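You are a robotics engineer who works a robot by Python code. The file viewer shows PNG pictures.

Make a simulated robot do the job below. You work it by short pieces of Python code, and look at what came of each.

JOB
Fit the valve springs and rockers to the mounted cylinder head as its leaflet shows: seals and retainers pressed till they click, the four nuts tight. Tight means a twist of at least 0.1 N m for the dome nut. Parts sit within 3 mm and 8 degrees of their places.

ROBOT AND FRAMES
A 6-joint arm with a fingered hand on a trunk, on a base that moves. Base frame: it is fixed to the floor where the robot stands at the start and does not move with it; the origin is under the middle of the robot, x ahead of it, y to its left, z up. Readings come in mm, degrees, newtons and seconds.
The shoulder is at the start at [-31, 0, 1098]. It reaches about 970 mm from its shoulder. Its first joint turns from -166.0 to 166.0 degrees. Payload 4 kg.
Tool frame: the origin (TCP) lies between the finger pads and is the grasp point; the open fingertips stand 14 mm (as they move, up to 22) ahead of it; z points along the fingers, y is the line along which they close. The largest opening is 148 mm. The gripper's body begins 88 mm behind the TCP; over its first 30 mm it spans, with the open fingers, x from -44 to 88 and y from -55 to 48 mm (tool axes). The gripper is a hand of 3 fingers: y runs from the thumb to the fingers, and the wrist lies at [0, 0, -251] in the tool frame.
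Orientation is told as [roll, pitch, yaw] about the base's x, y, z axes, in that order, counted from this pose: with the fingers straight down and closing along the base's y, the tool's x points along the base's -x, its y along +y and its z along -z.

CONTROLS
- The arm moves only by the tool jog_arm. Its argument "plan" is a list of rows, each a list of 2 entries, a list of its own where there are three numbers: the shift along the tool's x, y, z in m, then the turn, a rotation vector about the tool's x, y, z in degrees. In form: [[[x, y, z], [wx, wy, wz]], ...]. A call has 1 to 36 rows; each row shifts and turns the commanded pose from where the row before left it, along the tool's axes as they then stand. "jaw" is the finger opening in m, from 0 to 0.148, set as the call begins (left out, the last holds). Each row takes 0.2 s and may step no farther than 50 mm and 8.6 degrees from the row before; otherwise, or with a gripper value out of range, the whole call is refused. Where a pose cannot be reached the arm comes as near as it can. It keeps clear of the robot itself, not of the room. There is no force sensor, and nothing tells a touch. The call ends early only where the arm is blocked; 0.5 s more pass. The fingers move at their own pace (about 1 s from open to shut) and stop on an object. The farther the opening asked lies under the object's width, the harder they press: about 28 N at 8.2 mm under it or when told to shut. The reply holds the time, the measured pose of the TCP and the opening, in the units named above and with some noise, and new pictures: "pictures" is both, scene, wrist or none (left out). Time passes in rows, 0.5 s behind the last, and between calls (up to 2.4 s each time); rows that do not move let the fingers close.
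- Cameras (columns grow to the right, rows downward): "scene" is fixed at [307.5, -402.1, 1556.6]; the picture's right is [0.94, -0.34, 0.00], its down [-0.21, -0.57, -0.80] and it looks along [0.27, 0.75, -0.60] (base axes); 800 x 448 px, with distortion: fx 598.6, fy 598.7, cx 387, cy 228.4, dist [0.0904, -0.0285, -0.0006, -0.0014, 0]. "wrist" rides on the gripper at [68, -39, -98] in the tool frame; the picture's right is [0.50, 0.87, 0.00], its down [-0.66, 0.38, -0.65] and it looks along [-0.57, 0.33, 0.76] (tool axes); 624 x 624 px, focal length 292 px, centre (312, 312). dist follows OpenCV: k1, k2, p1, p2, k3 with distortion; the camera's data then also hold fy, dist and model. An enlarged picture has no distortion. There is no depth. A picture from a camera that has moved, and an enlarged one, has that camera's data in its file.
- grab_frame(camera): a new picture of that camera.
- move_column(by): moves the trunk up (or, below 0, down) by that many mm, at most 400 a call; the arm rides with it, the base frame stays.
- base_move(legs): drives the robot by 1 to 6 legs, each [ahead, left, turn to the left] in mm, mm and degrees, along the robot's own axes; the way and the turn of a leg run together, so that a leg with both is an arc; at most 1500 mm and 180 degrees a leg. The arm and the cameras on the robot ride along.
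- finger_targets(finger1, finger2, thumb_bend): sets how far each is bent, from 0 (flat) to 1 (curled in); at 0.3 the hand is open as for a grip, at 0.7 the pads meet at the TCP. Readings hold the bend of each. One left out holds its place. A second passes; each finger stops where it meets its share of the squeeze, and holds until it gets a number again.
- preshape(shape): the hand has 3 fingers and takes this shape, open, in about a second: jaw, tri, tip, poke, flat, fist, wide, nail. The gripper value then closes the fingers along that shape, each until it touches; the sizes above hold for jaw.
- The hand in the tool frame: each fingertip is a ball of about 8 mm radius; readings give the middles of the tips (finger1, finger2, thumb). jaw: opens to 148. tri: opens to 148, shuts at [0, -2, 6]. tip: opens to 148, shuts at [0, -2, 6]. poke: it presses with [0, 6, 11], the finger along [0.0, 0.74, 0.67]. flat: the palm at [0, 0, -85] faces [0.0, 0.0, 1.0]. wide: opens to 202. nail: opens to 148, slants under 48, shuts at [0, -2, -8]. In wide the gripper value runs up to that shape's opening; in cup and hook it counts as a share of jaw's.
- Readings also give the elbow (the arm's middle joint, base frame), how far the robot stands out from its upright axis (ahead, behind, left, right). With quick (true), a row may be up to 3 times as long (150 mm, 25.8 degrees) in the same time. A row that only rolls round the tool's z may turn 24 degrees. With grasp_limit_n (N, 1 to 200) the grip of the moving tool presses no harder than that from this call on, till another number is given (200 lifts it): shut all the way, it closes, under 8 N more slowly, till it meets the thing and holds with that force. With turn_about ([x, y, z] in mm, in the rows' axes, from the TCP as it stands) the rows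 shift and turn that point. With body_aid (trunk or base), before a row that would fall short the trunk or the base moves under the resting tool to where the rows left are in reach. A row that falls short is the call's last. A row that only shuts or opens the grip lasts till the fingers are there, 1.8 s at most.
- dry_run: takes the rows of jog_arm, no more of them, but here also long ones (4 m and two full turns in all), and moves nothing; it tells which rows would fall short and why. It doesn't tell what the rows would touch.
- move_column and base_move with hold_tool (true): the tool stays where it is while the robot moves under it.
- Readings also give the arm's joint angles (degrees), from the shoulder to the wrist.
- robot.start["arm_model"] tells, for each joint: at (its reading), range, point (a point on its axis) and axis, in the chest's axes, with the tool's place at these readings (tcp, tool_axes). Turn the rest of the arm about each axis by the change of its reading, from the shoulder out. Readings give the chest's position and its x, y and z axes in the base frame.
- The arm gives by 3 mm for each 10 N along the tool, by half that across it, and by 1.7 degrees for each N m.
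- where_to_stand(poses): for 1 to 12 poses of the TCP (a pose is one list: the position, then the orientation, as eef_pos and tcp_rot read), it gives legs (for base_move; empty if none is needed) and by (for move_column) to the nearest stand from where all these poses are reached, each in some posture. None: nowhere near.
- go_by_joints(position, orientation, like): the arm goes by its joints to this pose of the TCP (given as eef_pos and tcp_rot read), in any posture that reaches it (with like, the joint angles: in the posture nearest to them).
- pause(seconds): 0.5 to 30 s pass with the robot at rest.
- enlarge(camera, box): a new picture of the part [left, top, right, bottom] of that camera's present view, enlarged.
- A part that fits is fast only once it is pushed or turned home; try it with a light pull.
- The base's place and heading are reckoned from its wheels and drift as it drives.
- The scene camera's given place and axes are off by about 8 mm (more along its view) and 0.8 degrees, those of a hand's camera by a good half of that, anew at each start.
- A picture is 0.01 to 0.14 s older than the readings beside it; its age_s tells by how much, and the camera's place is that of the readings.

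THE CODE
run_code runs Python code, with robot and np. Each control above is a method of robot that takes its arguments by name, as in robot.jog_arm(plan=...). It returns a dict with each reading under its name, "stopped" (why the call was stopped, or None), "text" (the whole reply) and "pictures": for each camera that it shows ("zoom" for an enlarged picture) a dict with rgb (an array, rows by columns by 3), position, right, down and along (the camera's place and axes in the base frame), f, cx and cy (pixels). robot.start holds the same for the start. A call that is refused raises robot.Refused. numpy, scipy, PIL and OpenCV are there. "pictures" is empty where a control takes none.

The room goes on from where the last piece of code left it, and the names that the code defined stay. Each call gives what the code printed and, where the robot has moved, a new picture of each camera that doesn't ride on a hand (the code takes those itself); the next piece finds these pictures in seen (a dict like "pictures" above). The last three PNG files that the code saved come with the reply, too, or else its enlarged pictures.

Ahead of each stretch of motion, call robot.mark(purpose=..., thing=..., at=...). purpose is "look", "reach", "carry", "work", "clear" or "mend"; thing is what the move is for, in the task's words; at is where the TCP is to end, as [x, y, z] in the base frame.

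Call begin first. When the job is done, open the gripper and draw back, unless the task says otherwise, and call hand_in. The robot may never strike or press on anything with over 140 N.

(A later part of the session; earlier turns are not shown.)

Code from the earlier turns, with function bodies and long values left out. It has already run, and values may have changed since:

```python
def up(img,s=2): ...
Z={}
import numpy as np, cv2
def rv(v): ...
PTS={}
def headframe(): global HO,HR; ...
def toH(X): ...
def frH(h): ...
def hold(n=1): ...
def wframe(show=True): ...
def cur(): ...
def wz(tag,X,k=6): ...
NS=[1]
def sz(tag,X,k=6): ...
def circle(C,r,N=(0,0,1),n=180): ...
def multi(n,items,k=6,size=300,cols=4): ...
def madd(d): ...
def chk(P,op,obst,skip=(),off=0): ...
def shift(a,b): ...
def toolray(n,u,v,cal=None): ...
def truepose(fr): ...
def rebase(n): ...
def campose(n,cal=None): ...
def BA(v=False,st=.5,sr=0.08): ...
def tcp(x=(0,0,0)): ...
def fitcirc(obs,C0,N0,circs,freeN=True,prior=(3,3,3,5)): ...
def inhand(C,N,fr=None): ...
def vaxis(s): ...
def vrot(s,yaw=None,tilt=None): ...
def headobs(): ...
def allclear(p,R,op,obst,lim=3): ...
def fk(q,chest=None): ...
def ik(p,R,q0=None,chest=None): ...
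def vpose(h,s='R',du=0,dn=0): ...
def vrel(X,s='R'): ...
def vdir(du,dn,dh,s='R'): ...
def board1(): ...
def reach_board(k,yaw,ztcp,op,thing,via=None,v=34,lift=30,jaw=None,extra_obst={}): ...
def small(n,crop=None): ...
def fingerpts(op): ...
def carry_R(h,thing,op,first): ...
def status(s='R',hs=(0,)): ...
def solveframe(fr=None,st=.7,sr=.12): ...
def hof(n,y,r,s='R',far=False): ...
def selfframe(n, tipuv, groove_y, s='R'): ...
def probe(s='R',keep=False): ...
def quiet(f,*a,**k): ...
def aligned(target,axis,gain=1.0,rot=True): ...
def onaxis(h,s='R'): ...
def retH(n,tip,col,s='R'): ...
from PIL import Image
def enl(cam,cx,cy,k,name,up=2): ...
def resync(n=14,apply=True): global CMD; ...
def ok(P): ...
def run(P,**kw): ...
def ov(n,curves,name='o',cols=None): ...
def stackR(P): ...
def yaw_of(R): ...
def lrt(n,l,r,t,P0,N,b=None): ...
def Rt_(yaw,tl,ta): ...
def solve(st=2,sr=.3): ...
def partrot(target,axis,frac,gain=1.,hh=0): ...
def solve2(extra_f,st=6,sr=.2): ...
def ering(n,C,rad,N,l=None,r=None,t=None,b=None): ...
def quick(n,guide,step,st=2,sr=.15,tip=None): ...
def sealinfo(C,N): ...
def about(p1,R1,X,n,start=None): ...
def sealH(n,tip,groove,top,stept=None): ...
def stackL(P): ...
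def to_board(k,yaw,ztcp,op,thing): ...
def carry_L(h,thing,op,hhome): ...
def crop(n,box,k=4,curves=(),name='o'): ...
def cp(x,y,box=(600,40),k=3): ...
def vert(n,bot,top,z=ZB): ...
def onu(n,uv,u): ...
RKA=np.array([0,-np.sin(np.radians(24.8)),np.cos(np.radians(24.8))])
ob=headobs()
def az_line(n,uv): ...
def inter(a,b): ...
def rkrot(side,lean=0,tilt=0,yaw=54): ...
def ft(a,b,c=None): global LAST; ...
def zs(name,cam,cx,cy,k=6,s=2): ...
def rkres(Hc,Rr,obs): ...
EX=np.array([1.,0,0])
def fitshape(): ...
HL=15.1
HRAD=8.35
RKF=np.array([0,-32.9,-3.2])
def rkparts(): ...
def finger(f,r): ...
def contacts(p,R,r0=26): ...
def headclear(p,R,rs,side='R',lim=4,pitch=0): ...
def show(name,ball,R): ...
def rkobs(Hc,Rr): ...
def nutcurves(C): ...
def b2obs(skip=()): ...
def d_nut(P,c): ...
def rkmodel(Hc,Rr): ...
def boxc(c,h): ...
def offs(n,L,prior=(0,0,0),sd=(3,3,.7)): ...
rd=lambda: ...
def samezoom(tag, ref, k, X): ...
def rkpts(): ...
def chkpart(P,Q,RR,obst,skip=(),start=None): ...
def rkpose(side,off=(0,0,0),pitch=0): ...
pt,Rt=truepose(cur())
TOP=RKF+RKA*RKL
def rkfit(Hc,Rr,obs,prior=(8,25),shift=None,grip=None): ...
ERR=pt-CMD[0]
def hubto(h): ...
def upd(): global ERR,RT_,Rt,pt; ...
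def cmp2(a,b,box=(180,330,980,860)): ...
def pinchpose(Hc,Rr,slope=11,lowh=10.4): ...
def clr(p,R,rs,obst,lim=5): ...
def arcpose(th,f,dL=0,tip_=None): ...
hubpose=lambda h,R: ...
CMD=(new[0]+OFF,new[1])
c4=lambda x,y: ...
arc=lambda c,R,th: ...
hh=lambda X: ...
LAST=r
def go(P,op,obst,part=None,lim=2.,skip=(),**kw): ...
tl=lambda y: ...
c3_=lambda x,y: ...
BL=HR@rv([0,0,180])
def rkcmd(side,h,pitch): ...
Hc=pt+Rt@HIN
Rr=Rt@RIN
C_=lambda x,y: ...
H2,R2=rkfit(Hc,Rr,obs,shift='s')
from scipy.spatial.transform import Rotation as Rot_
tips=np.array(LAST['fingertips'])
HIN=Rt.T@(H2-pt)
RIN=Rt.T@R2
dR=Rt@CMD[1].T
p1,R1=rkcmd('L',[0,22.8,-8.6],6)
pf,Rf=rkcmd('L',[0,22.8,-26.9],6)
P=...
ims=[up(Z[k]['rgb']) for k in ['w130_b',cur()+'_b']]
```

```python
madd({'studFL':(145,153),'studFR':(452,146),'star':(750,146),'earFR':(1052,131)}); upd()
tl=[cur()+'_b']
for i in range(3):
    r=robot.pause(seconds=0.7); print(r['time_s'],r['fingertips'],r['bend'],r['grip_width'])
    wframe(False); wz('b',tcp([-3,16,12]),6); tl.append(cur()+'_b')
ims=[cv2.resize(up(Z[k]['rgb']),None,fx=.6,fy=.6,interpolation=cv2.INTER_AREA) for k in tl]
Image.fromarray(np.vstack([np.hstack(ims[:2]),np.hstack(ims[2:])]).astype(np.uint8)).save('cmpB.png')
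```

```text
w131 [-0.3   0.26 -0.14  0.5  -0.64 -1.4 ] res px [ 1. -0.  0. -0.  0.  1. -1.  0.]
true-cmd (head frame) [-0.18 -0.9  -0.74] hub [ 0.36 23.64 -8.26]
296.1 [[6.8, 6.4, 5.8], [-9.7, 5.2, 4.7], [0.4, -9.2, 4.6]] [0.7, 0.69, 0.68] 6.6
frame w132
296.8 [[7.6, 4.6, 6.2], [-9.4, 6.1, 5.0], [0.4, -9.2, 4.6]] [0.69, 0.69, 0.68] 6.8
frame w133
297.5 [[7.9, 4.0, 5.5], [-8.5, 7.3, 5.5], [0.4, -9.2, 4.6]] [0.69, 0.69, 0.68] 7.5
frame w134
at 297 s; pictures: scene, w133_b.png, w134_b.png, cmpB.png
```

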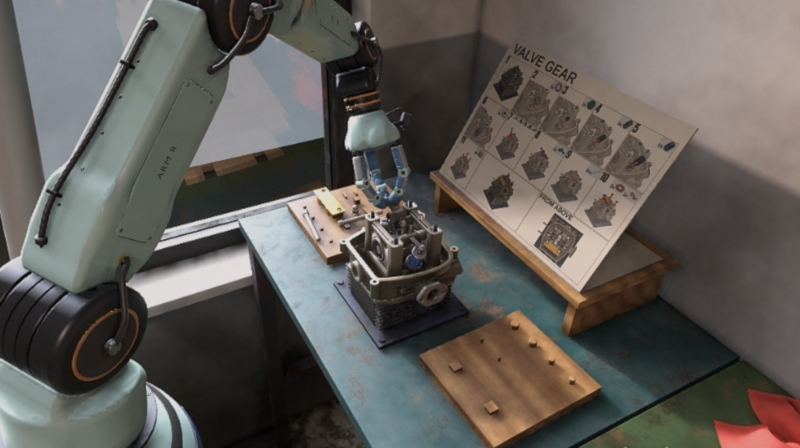

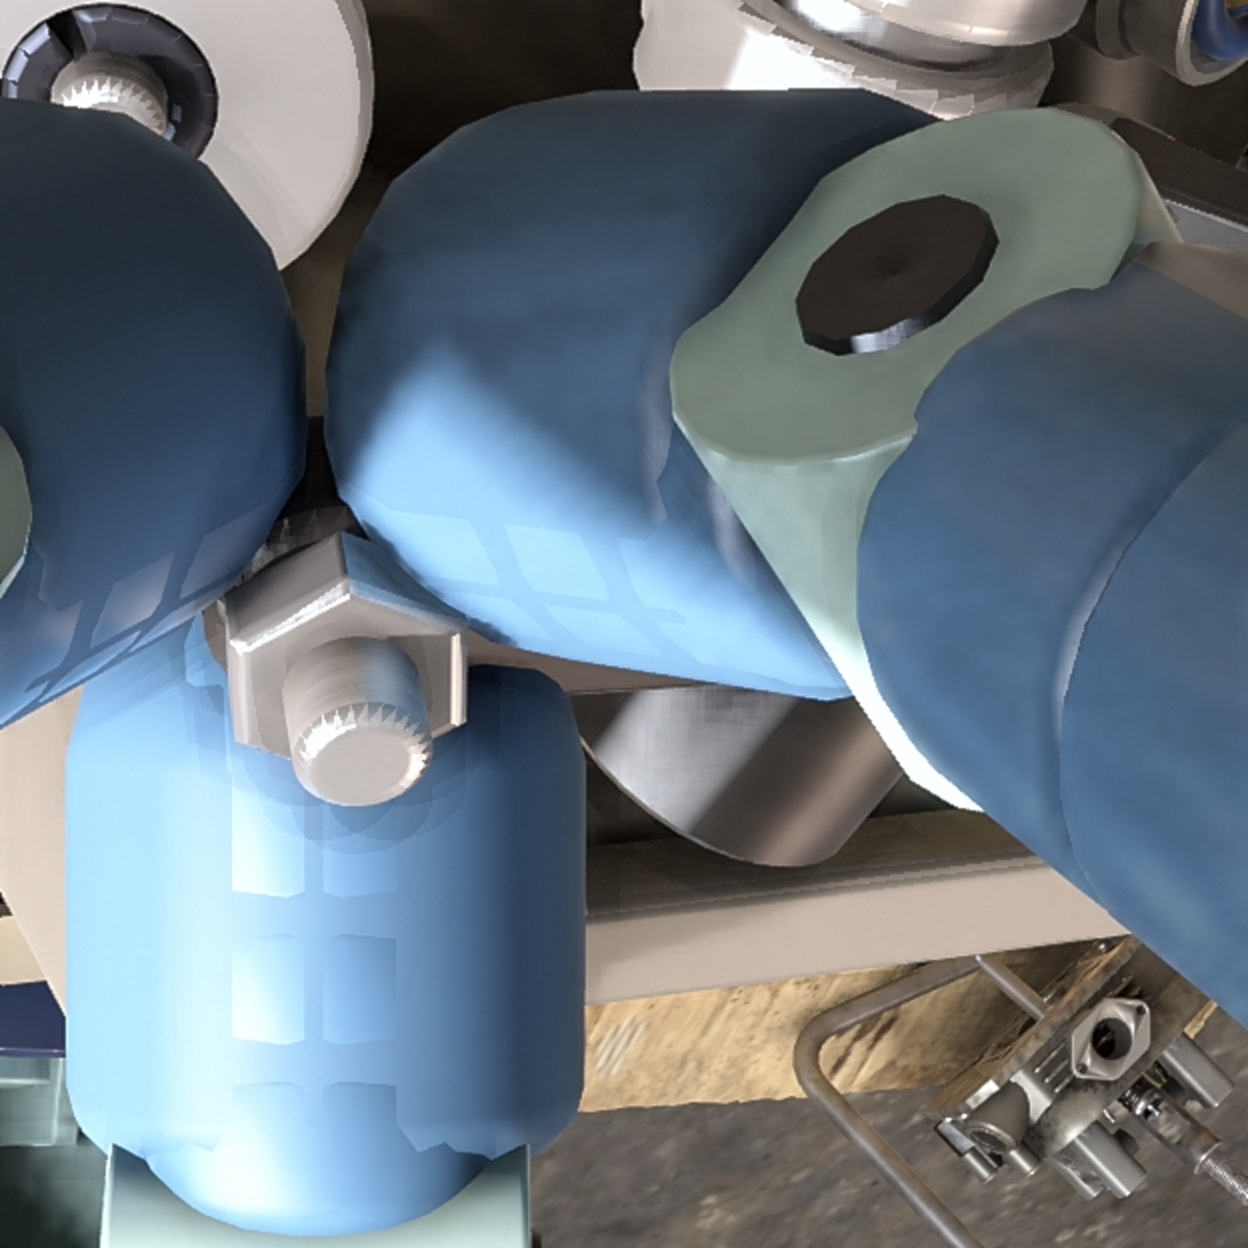

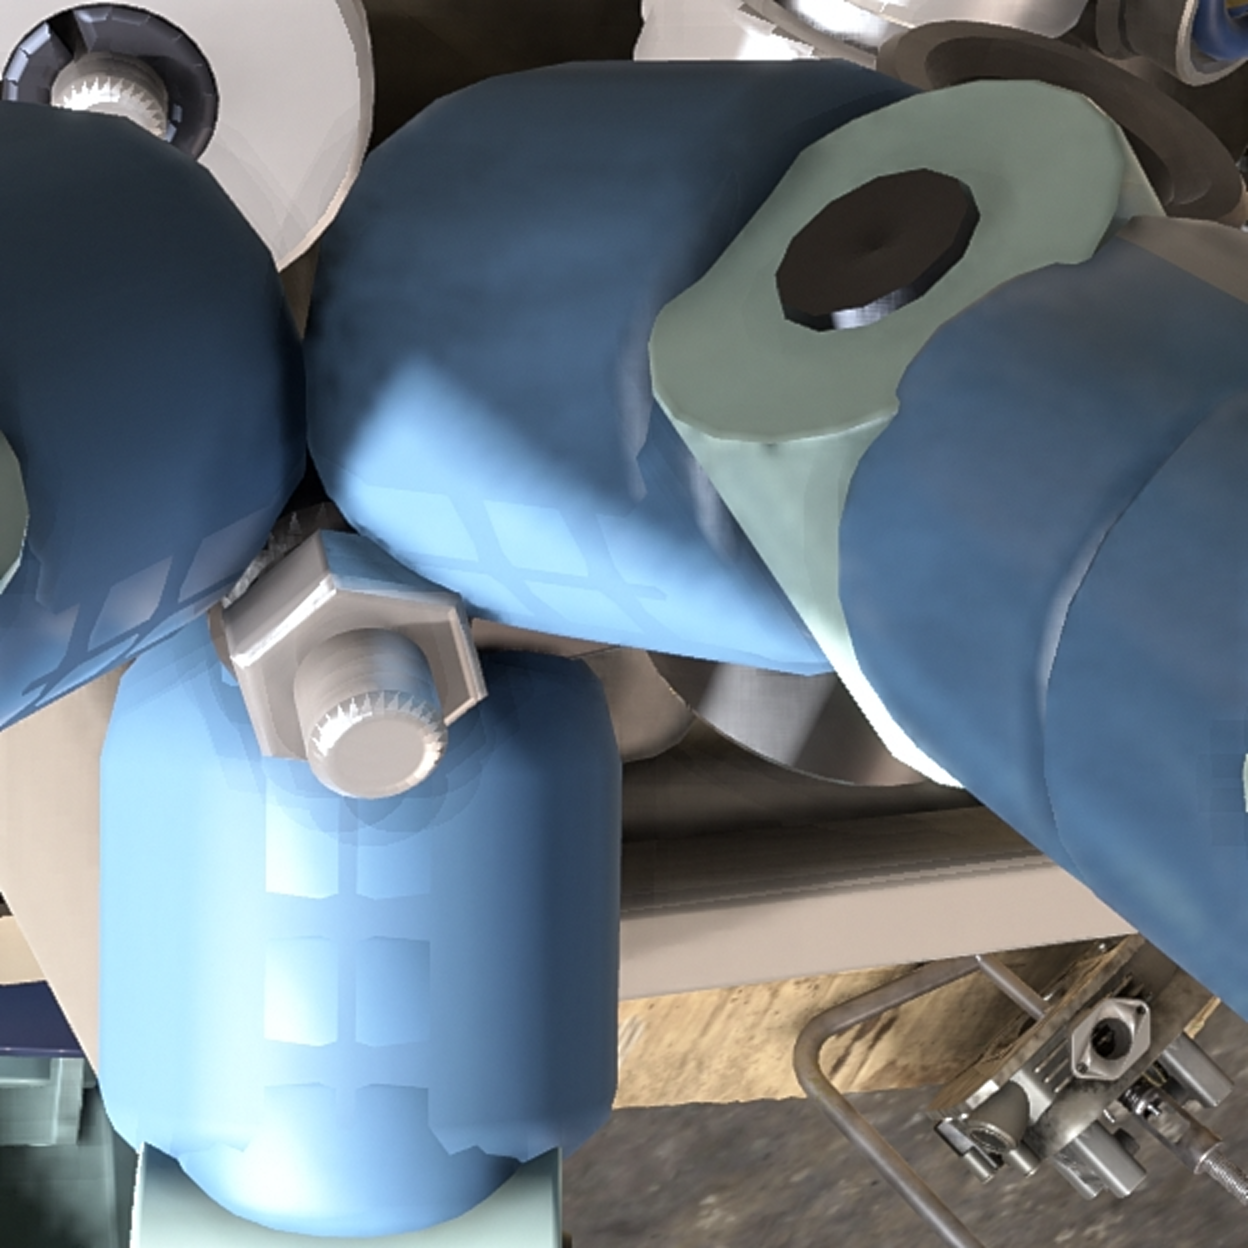

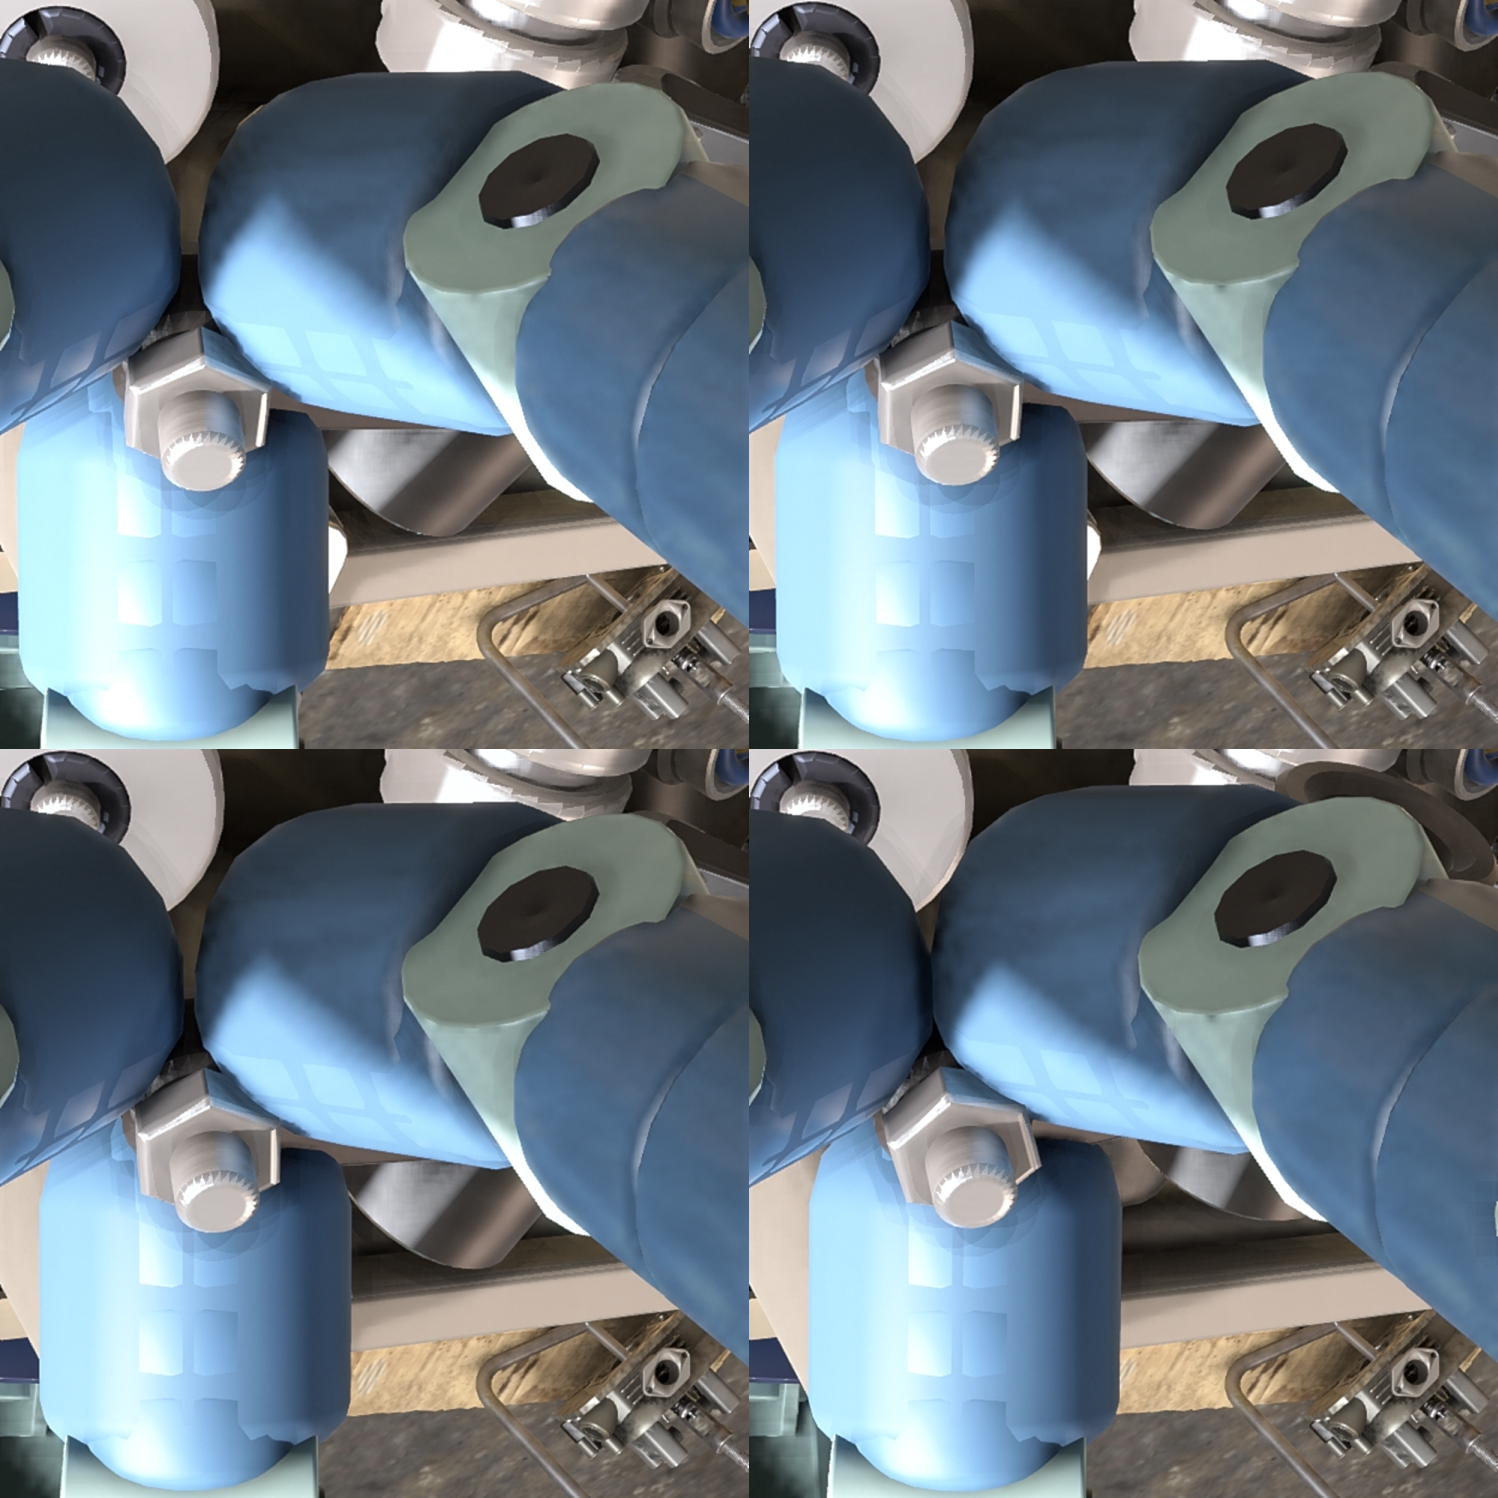

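```python
r=run(hold(1),grasp_limit_n=8); print(r['time_s'],r['fingertips'],r['bend'],r['grip_width'])
def watch(n,dt=0.7,k=.5):
    tl=[]
    for i in range(n):
        if i: r=robot.pause(seconds=dt); print(r['time_s'],r['fingertips'],r['bend'],r['grip_width'])
        quiet(wframe,False); quiet(wz,'b',tcp([-3,16,12]),6); tl.append(cur()+'_b')
    ims=[cv2.resize(up(Z[k_]['rgb'])[300:1000],None,fx=k,fy=k,interpolation=cv2.INTER_AREA) for k_ in tl]
    if len(ims)%2: ims.append(ims[0]*0)
    Image.fromarray(np.vstack([np.hstack(ims[i:i+2]) for i in range(0,len(ims),2)]).astype(np.uint8)).save('watch%s.png'%cur())
watch(4,0.8,.6)
```

```text
t 298.2 pos [618.6 394.2 986.7] rot [26.0, 7.3, 179.1] grip 6.5 | meas-cmd (tool) [-1.16  0.62  0.53] [-0.04 -0.33  0.05] stopped None
298.2 [[8.0, 4.5, 5.2], [-10.8, 5.3, 5.0], [-0.1, -9.8, 5.2]] [0.69, 0.68, 0.68] 6.5
299.0 [[8.0, 4.5, 5.2], [-10.8, 5.3, 5.0], [0.0, -10.2, 5.9]] [0.69, 0.68, 0.69] 5.6
299.8 [[8.0, 4.5, 5.2], [-10.8, 5.3, 5.0], [0.0, -10.2, 5.9]] [0.69, 0.69, 0.69] 5.5
300.6 [[8.0, 4.5, 5.2], [-10.8, 5.3, 5.0], [0.3, -9.4, 5.0]] [0.69, 0.69, 0.68] 7.5
at 301 s; pictures: scene, w137_b.png, w138_b.png, watchw138.png
```

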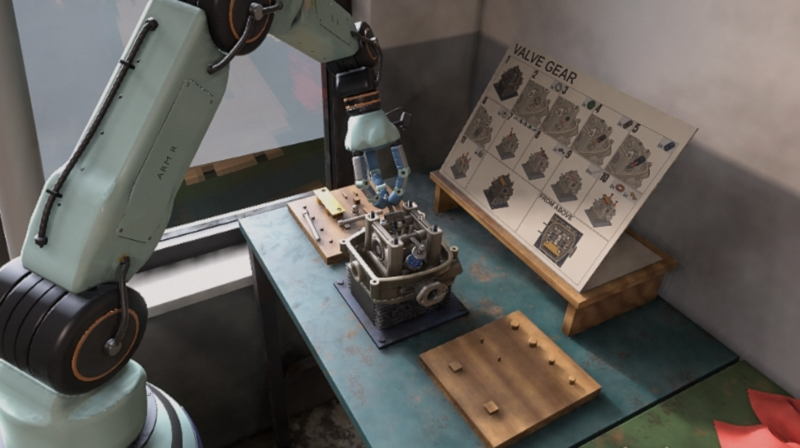

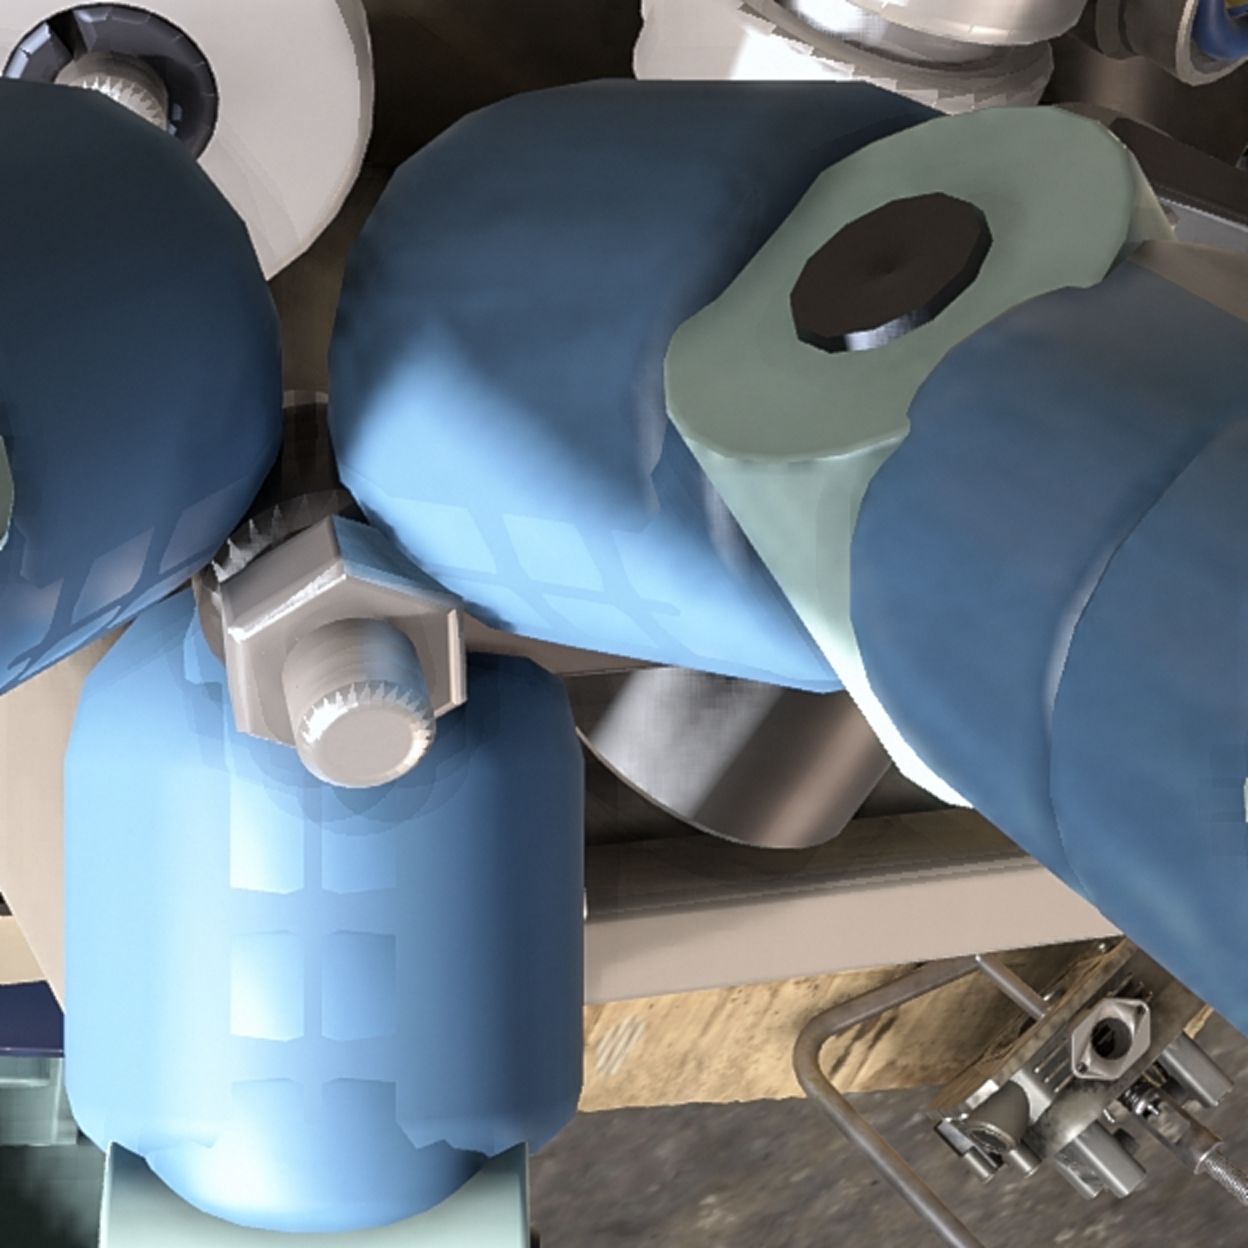

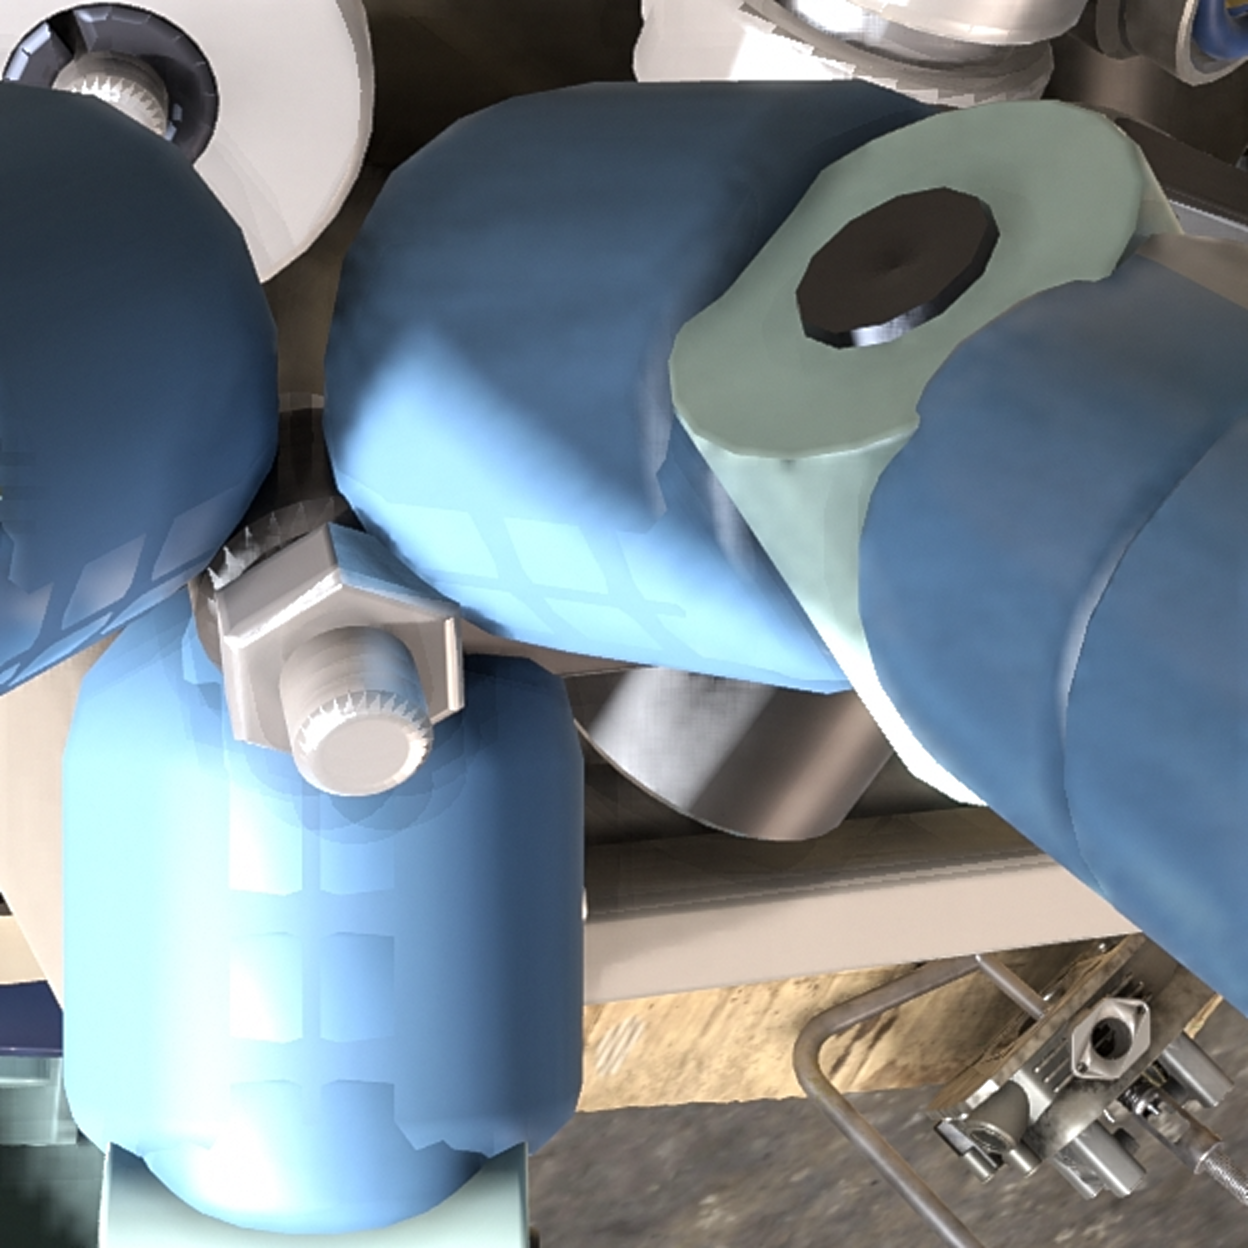

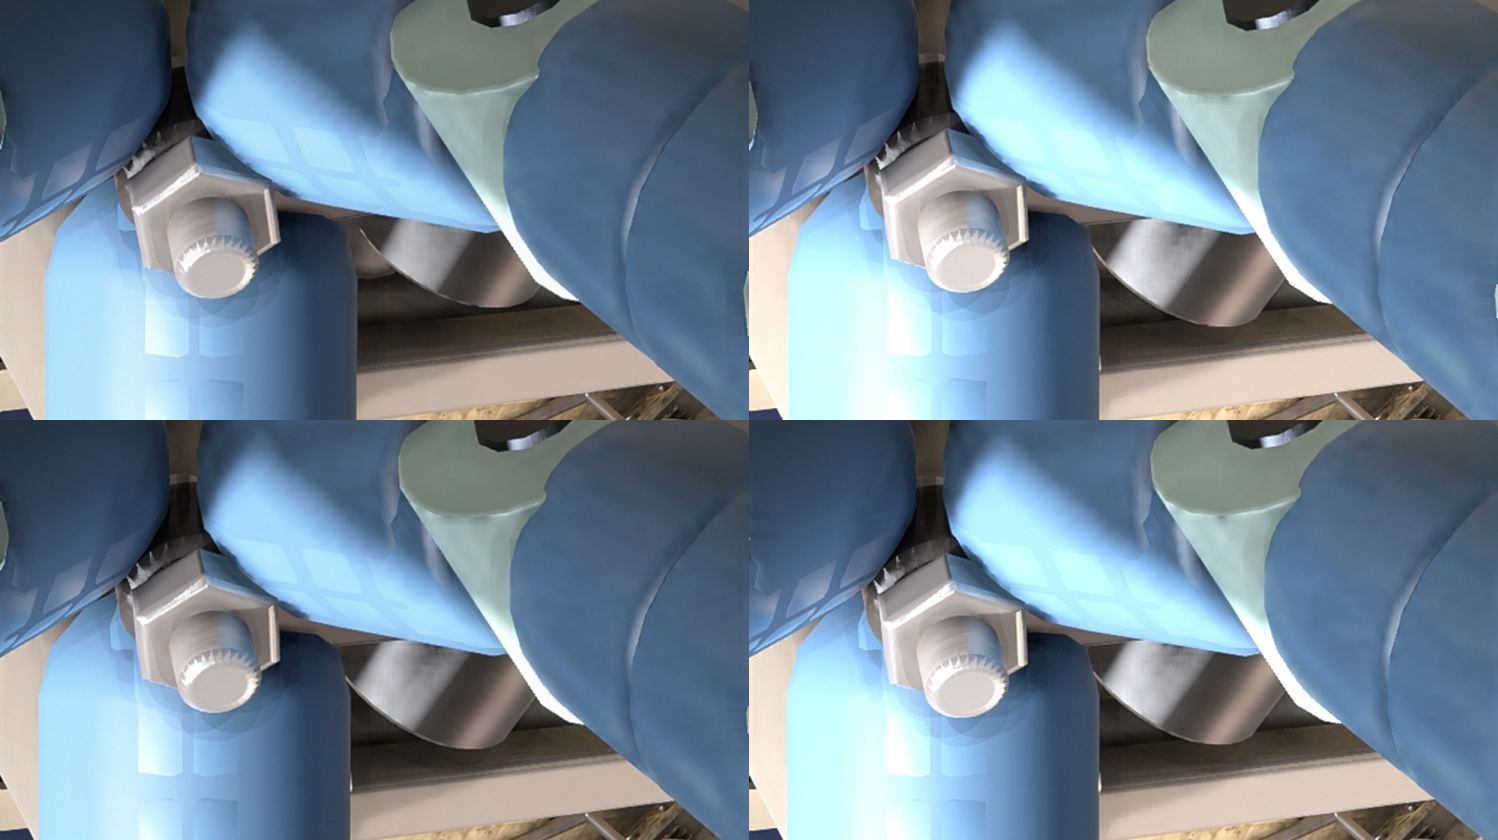

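```python
n_=sz('v',frH([0,22.8,-12]),6); sn='s%d_v'%NS[0]
crop(sn,(560,140,960,600),3,[],'o2')
multi('wrist',[(n,PTS[n]) for n in ['studFL','studFR','star','earFR']])
```

```text
s50_v
at 301 s; pictures: s50_v.png, o2.png, multi.png
```

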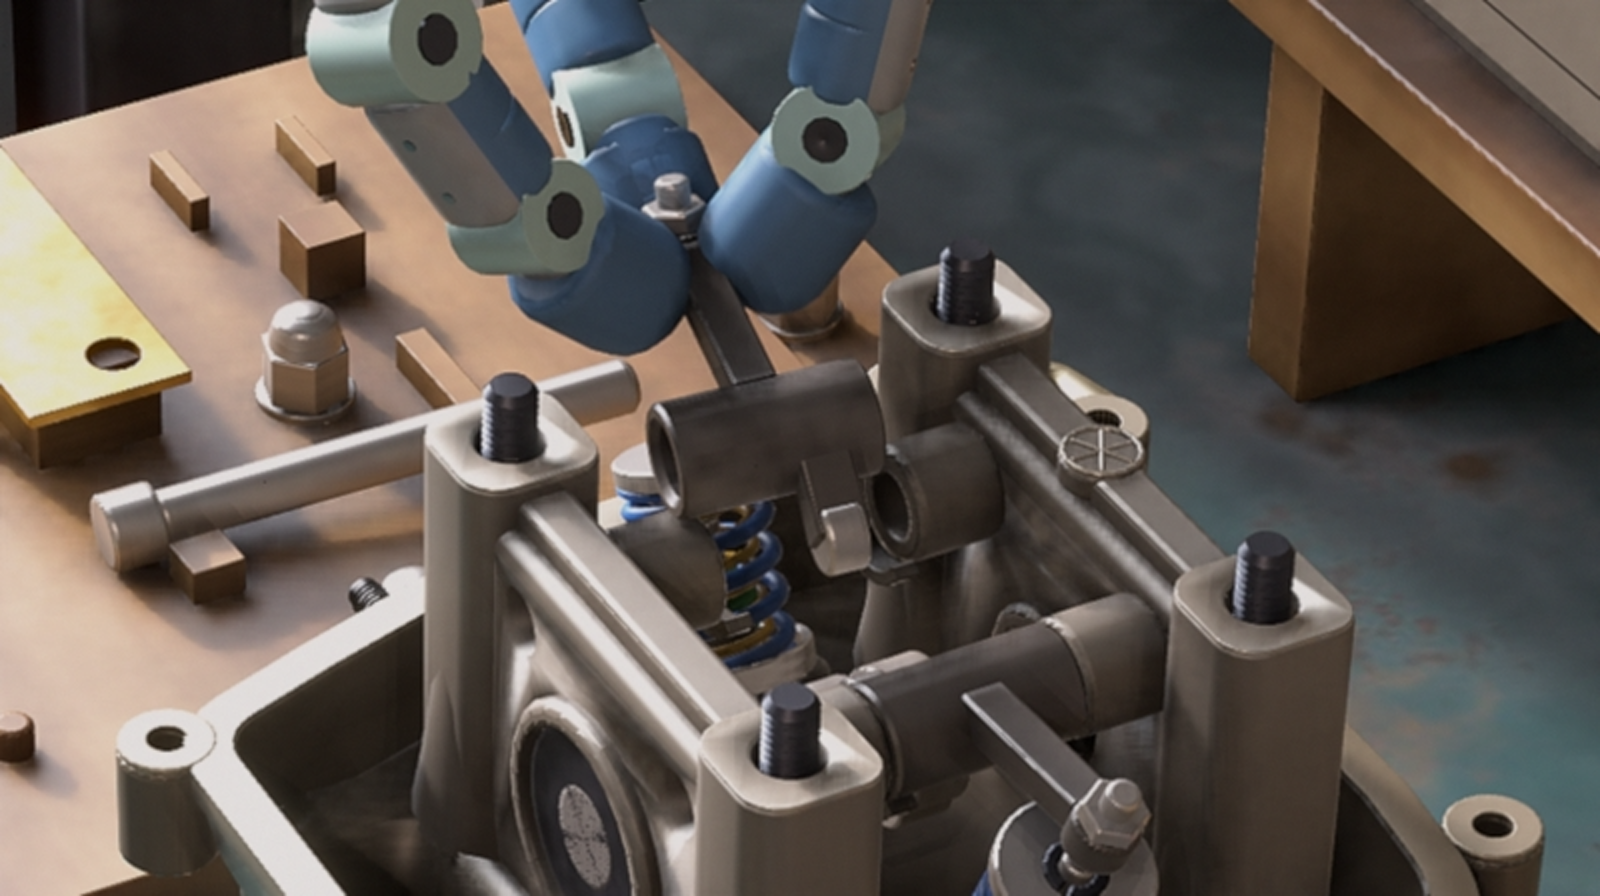

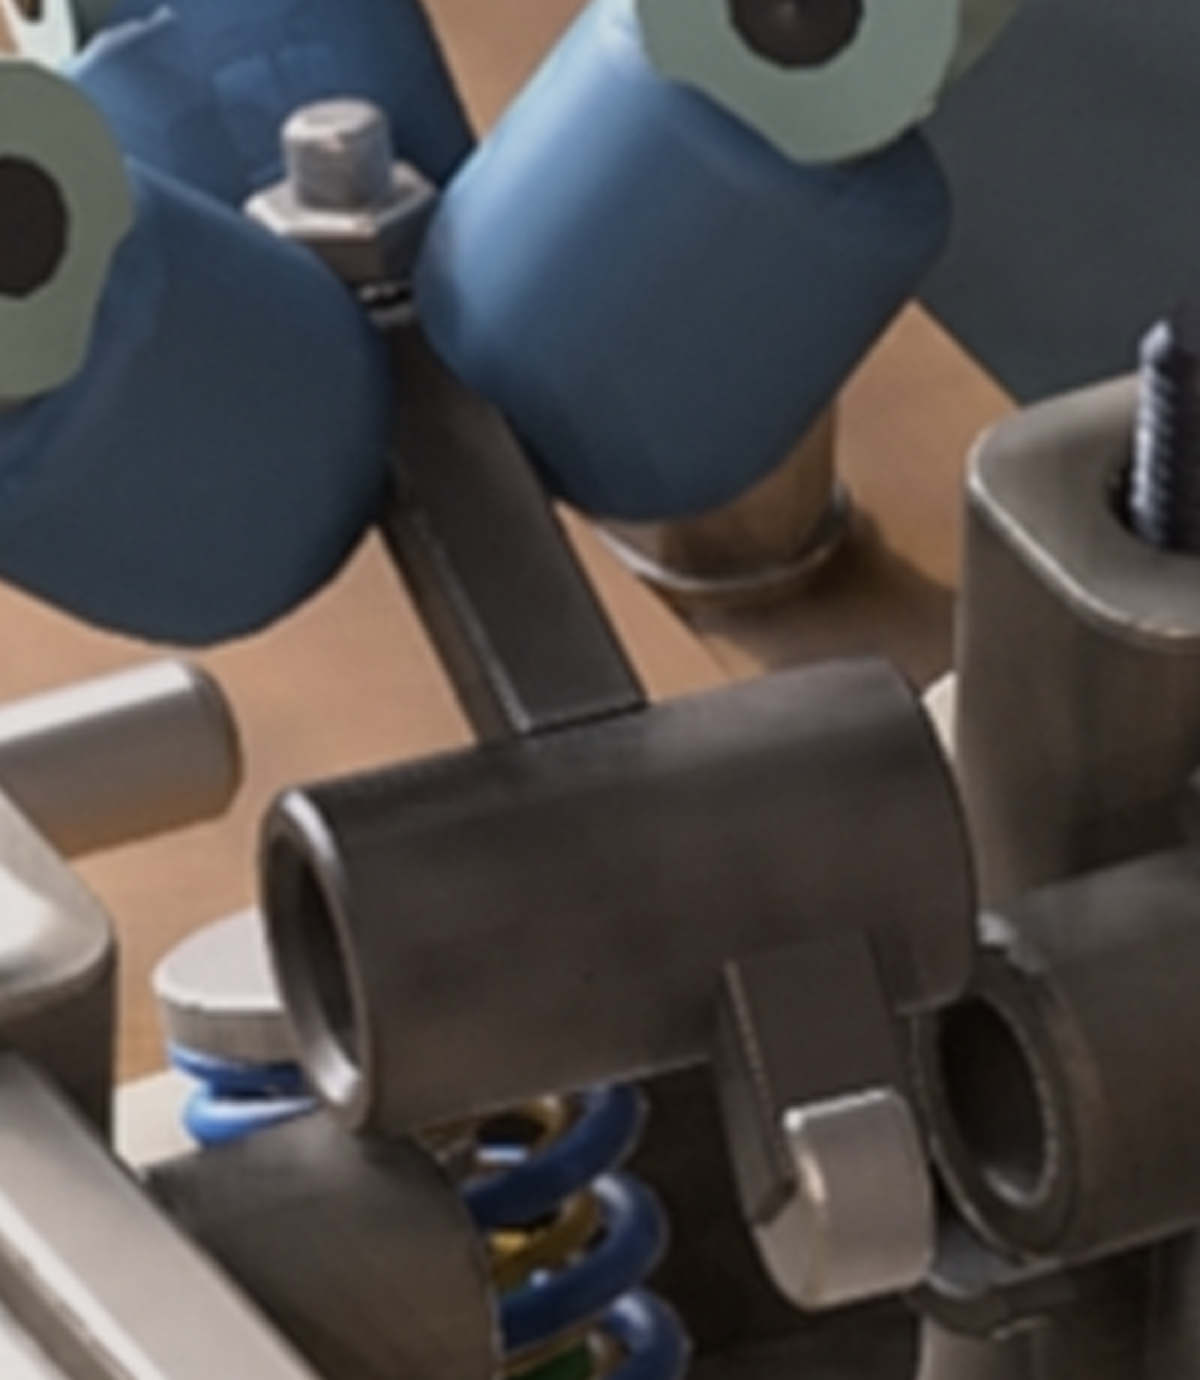

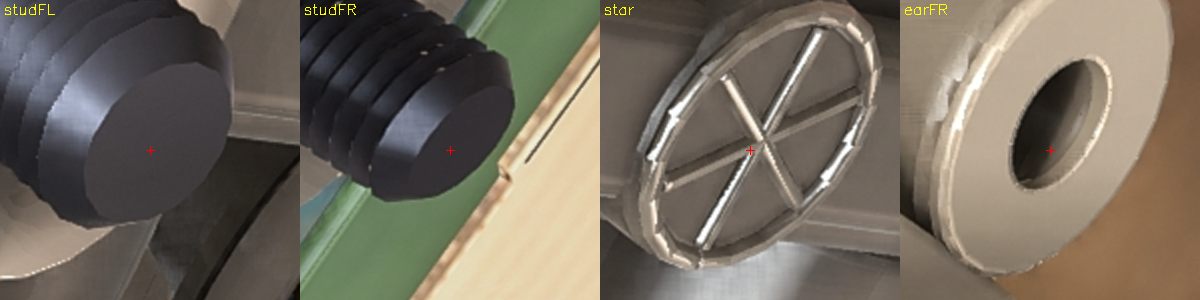

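```python
madd({'studFL':(158,142),'studFR':(462,140),'star':(761,139),'earFR':(1061,123)}); upd()
C_=lambda x,y:cp(x,y,(560,140),3); wb=cur()+'_b'
Hc=pt+Rt@HIN; Rr=Rt@RIN
obs=[(wb,'pt',(362,752),TOP),
 (wb,'circ',(582,728),(HL-.5,0,0),EX,HRAD),(wb,'circ',(680,808),(HL-.5,0,0),EX,HRAD),(wb,'circ',(790,840),(HL-.5,0,0),EX,HRAD),(wb,'sil',(880,770)),
 (sn,'pt',C_(314,955),(HL,0,0)),(sn,'sil',C_(400,765)),(sn,'sil',C_(800,668)),(sn,'sil',C_(440,1124)),(sn,'sil',C_(680,1066)),
 (sn,'circ',C_(977,900),(-HL+.5,0,0),EX,HRAD),(sn,'circ',C_(259,880),(HL-.3,0,0),EX,HRAD-.2),(sn,'pt',C_(334,122),TOP)]
H2,R2=rkfit(Hc,Rr,obs,shift='s')
def rkrep(H2,R2):
    print('hub',toH(H2).round(2),'rot vs BL',Rot_.from_matrix(BL.T@R2).as_rotvec(degrees=True).round(1),'hub axis in head',(HR.T@R2[:,0]).round(3))
    for e in (-1,1):
        c=circle(H2+e*R2[:,0]*(HL-.7),HRAD,R2[:,0],73); h=np.array([toH(x) for x in c]); r_=np.hypot(h[:,1]-22.6,h[:,2]+26.7); j=r_.argmin(); print(e,h[j].round(1),r_[j].round(2))
rkrep(H2,R2)
ov(wb,rkmodel(H2,R2),'p1'); crop(sn,(560,140,960,600),3,rkmodel(H2,R2),'p2')
```

```text
w138 [-0.35  0.27 -0.06 -0.13 -0.51 -1.73] res px [ 1. -0. -0.  0.  0.  1. -1. -1.]
true-cmd (head frame) [-0.74 -0.84 -0.99] hub [-0.15 23.68 -8.48]
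res [-0.2  0.   0.2 -0.3  0.  -0.3  0.6  2.  -0.5  0.9  1.2  0.6  1.3  1.   0.1 -0.6] sd [0.36 0.49 0.43 0.24 0.95 0.49] shift [-0.1  0.1  0.2]
hub [ -4.44  24.69 -10.37] rot vs BL [-8.7  2.6 -8.2] hub axis in head [-0.99  0.15 -0.04]
-1 [ 10.1  22.5 -18.2] 8.49
1 [-18.7  24.6 -18.9] 8.03
at 301 s; pictures: p1.png, p2.png
```

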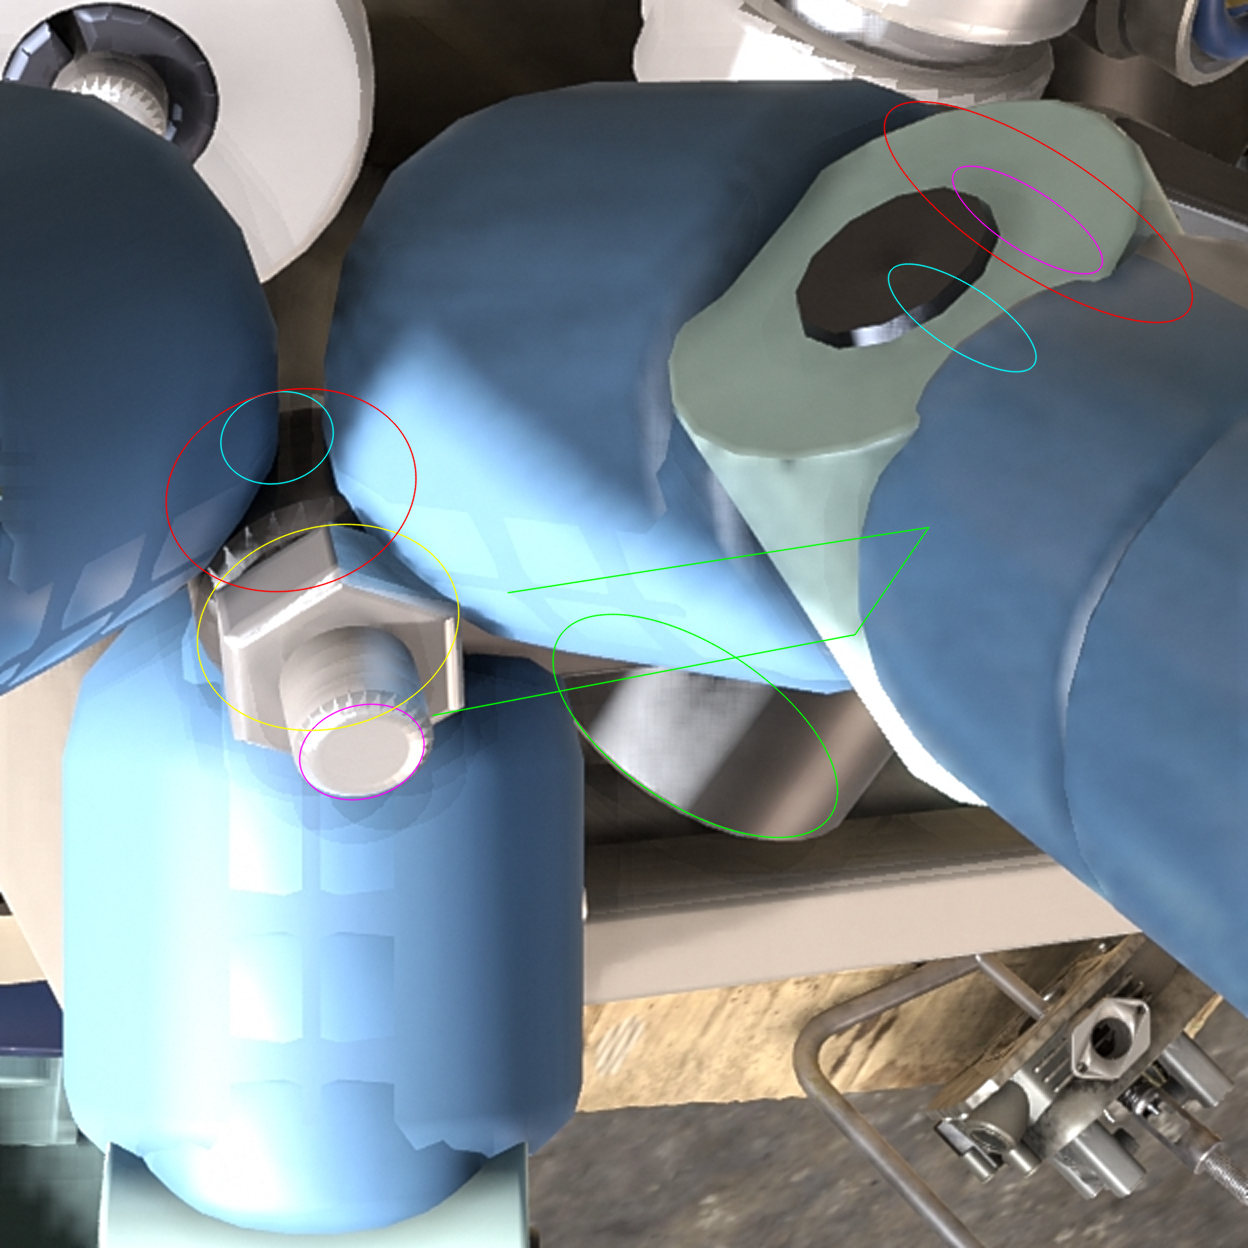

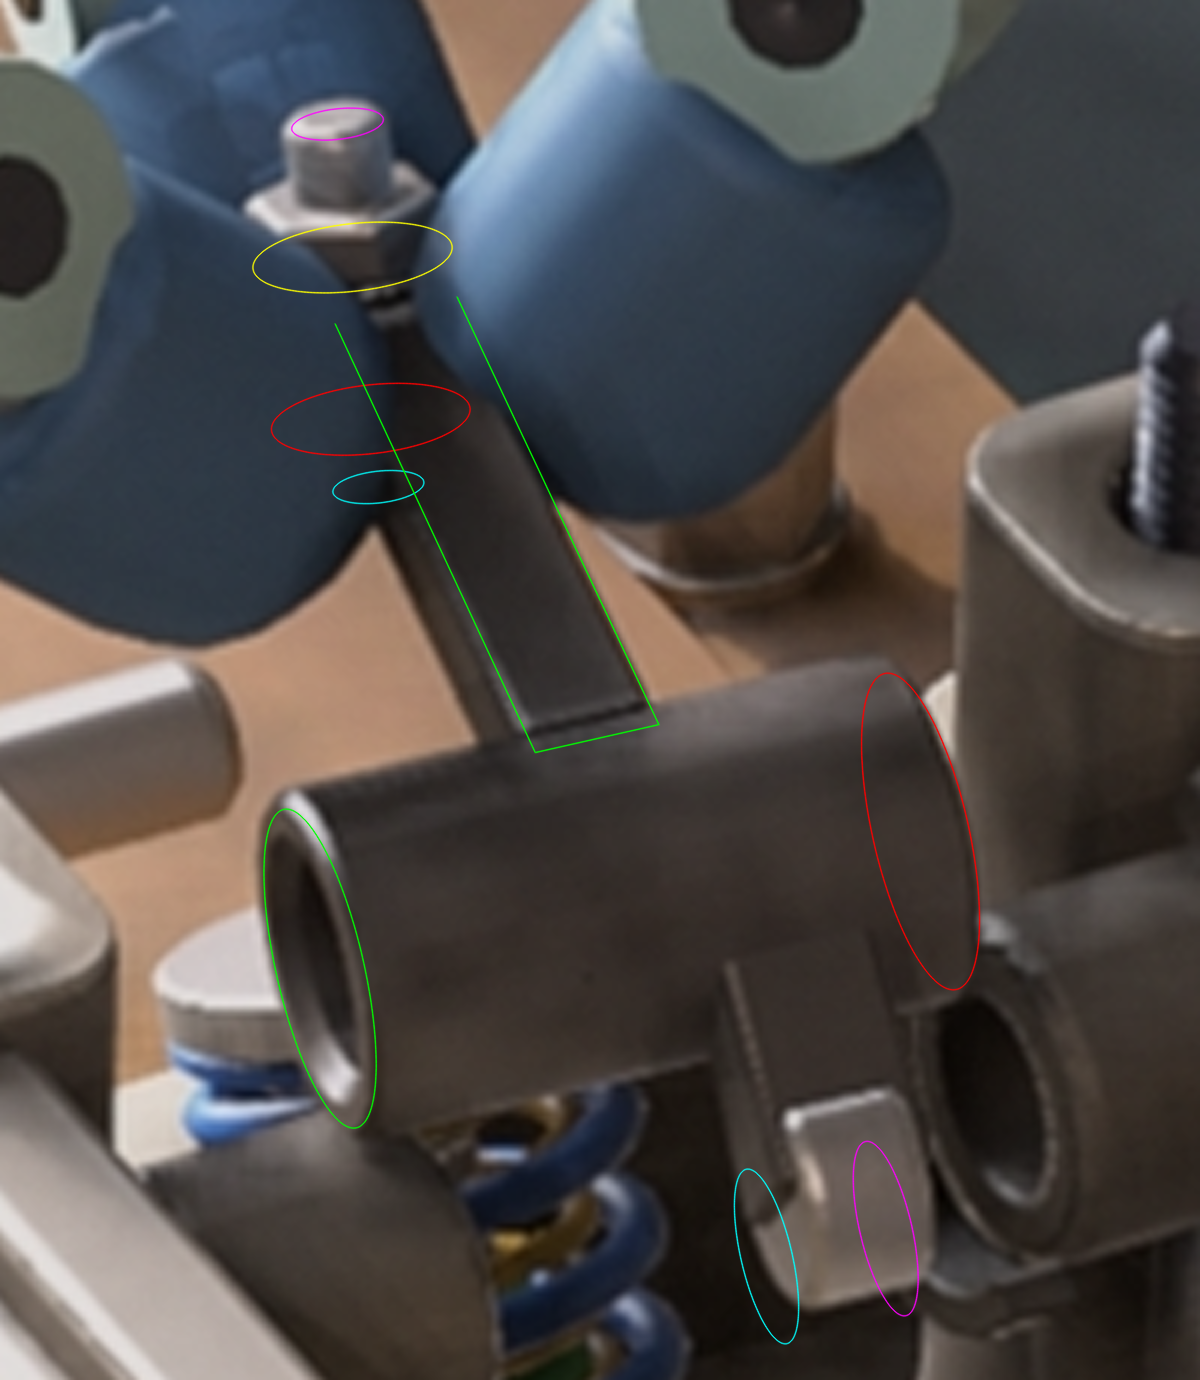

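```python
HIN=Rt.T@(H2-pt); RIN=Rt.T@R2; dR=Rt@CMD[1].T
p1,R1=rkcmd('L',[0,22.7,-8.9],8)
w_=Rot_.from_matrix(CMD[1].T@R1).as_rotvec(degrees=True); print(toH(p1).round(1),toH(CMD[0]).round(1),w_.round(1))
pf,Rf=rkcmd('L',[0,22.8,-26.9],8); print('clearance at the end',allclear(pf+ERR,dR@Rf,7,ob,6))
P=[(CMD[0]+[0,0,1.3],CMD[1]),((CMD[0]+p1)/2+[0,0,.9],CMD[1]@rv(w_/2)),(p1,R1)]
robot.mark(purpose='carry',thing='left rocker',at=[float(x) for x in p1])
r=go(P,7,ob); print(LAST['fingertips'])
watch(2,0.7,.7)
sz('v',frH([0,22.8,-12]),6); sn='s%d_v'%NS[0]
crop(sn,(560,140,960,600),3,rkmodel(CMD[0]+ERR+dR@CMD[1]@HIN,dR@CMD[1]@RIN),'o2')
multi('wrist',[(n,PTS[n]) for n in ['studFL','studFR','star','earFR']])
```

```text
[ 1.7 61.7  4.6] [ 2.3 63.   3.7] [-0.   2.  -8.4]
clearance at the end ['towerFL:f0.0 3.9', 'studFL:f0.0 4.1', 'towerNL:f1.0 1.3', 'studNL:f1.1 2.5', 'stackL:f1.0 2.2']
rows 3 least clearance (11.7, 'studNL:f1.0', 2)
t 301.5 pos [619.8 392.8 985.8] rot [27.0, 5.8, -172.4] grip 7.3 | meas-cmd (tool) [ 0.19 -0.21  2.27] [-0.05  0.05  0.25] stopped None
[[8.0, 4.5, 5.2], [-10.8, 5.3, 5.0], [0.3, -9.4, 5.0]]
302.2 [[8.0, 4.5, 5.2], [-9.0, 6.0, 4.7], [0.3, -9.4, 5.0]] [0.69, 0.69, 0.68] 7.3
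s51_v
at 302 s; pictures: scene, s51_v.png, o2.png, multi.png
```

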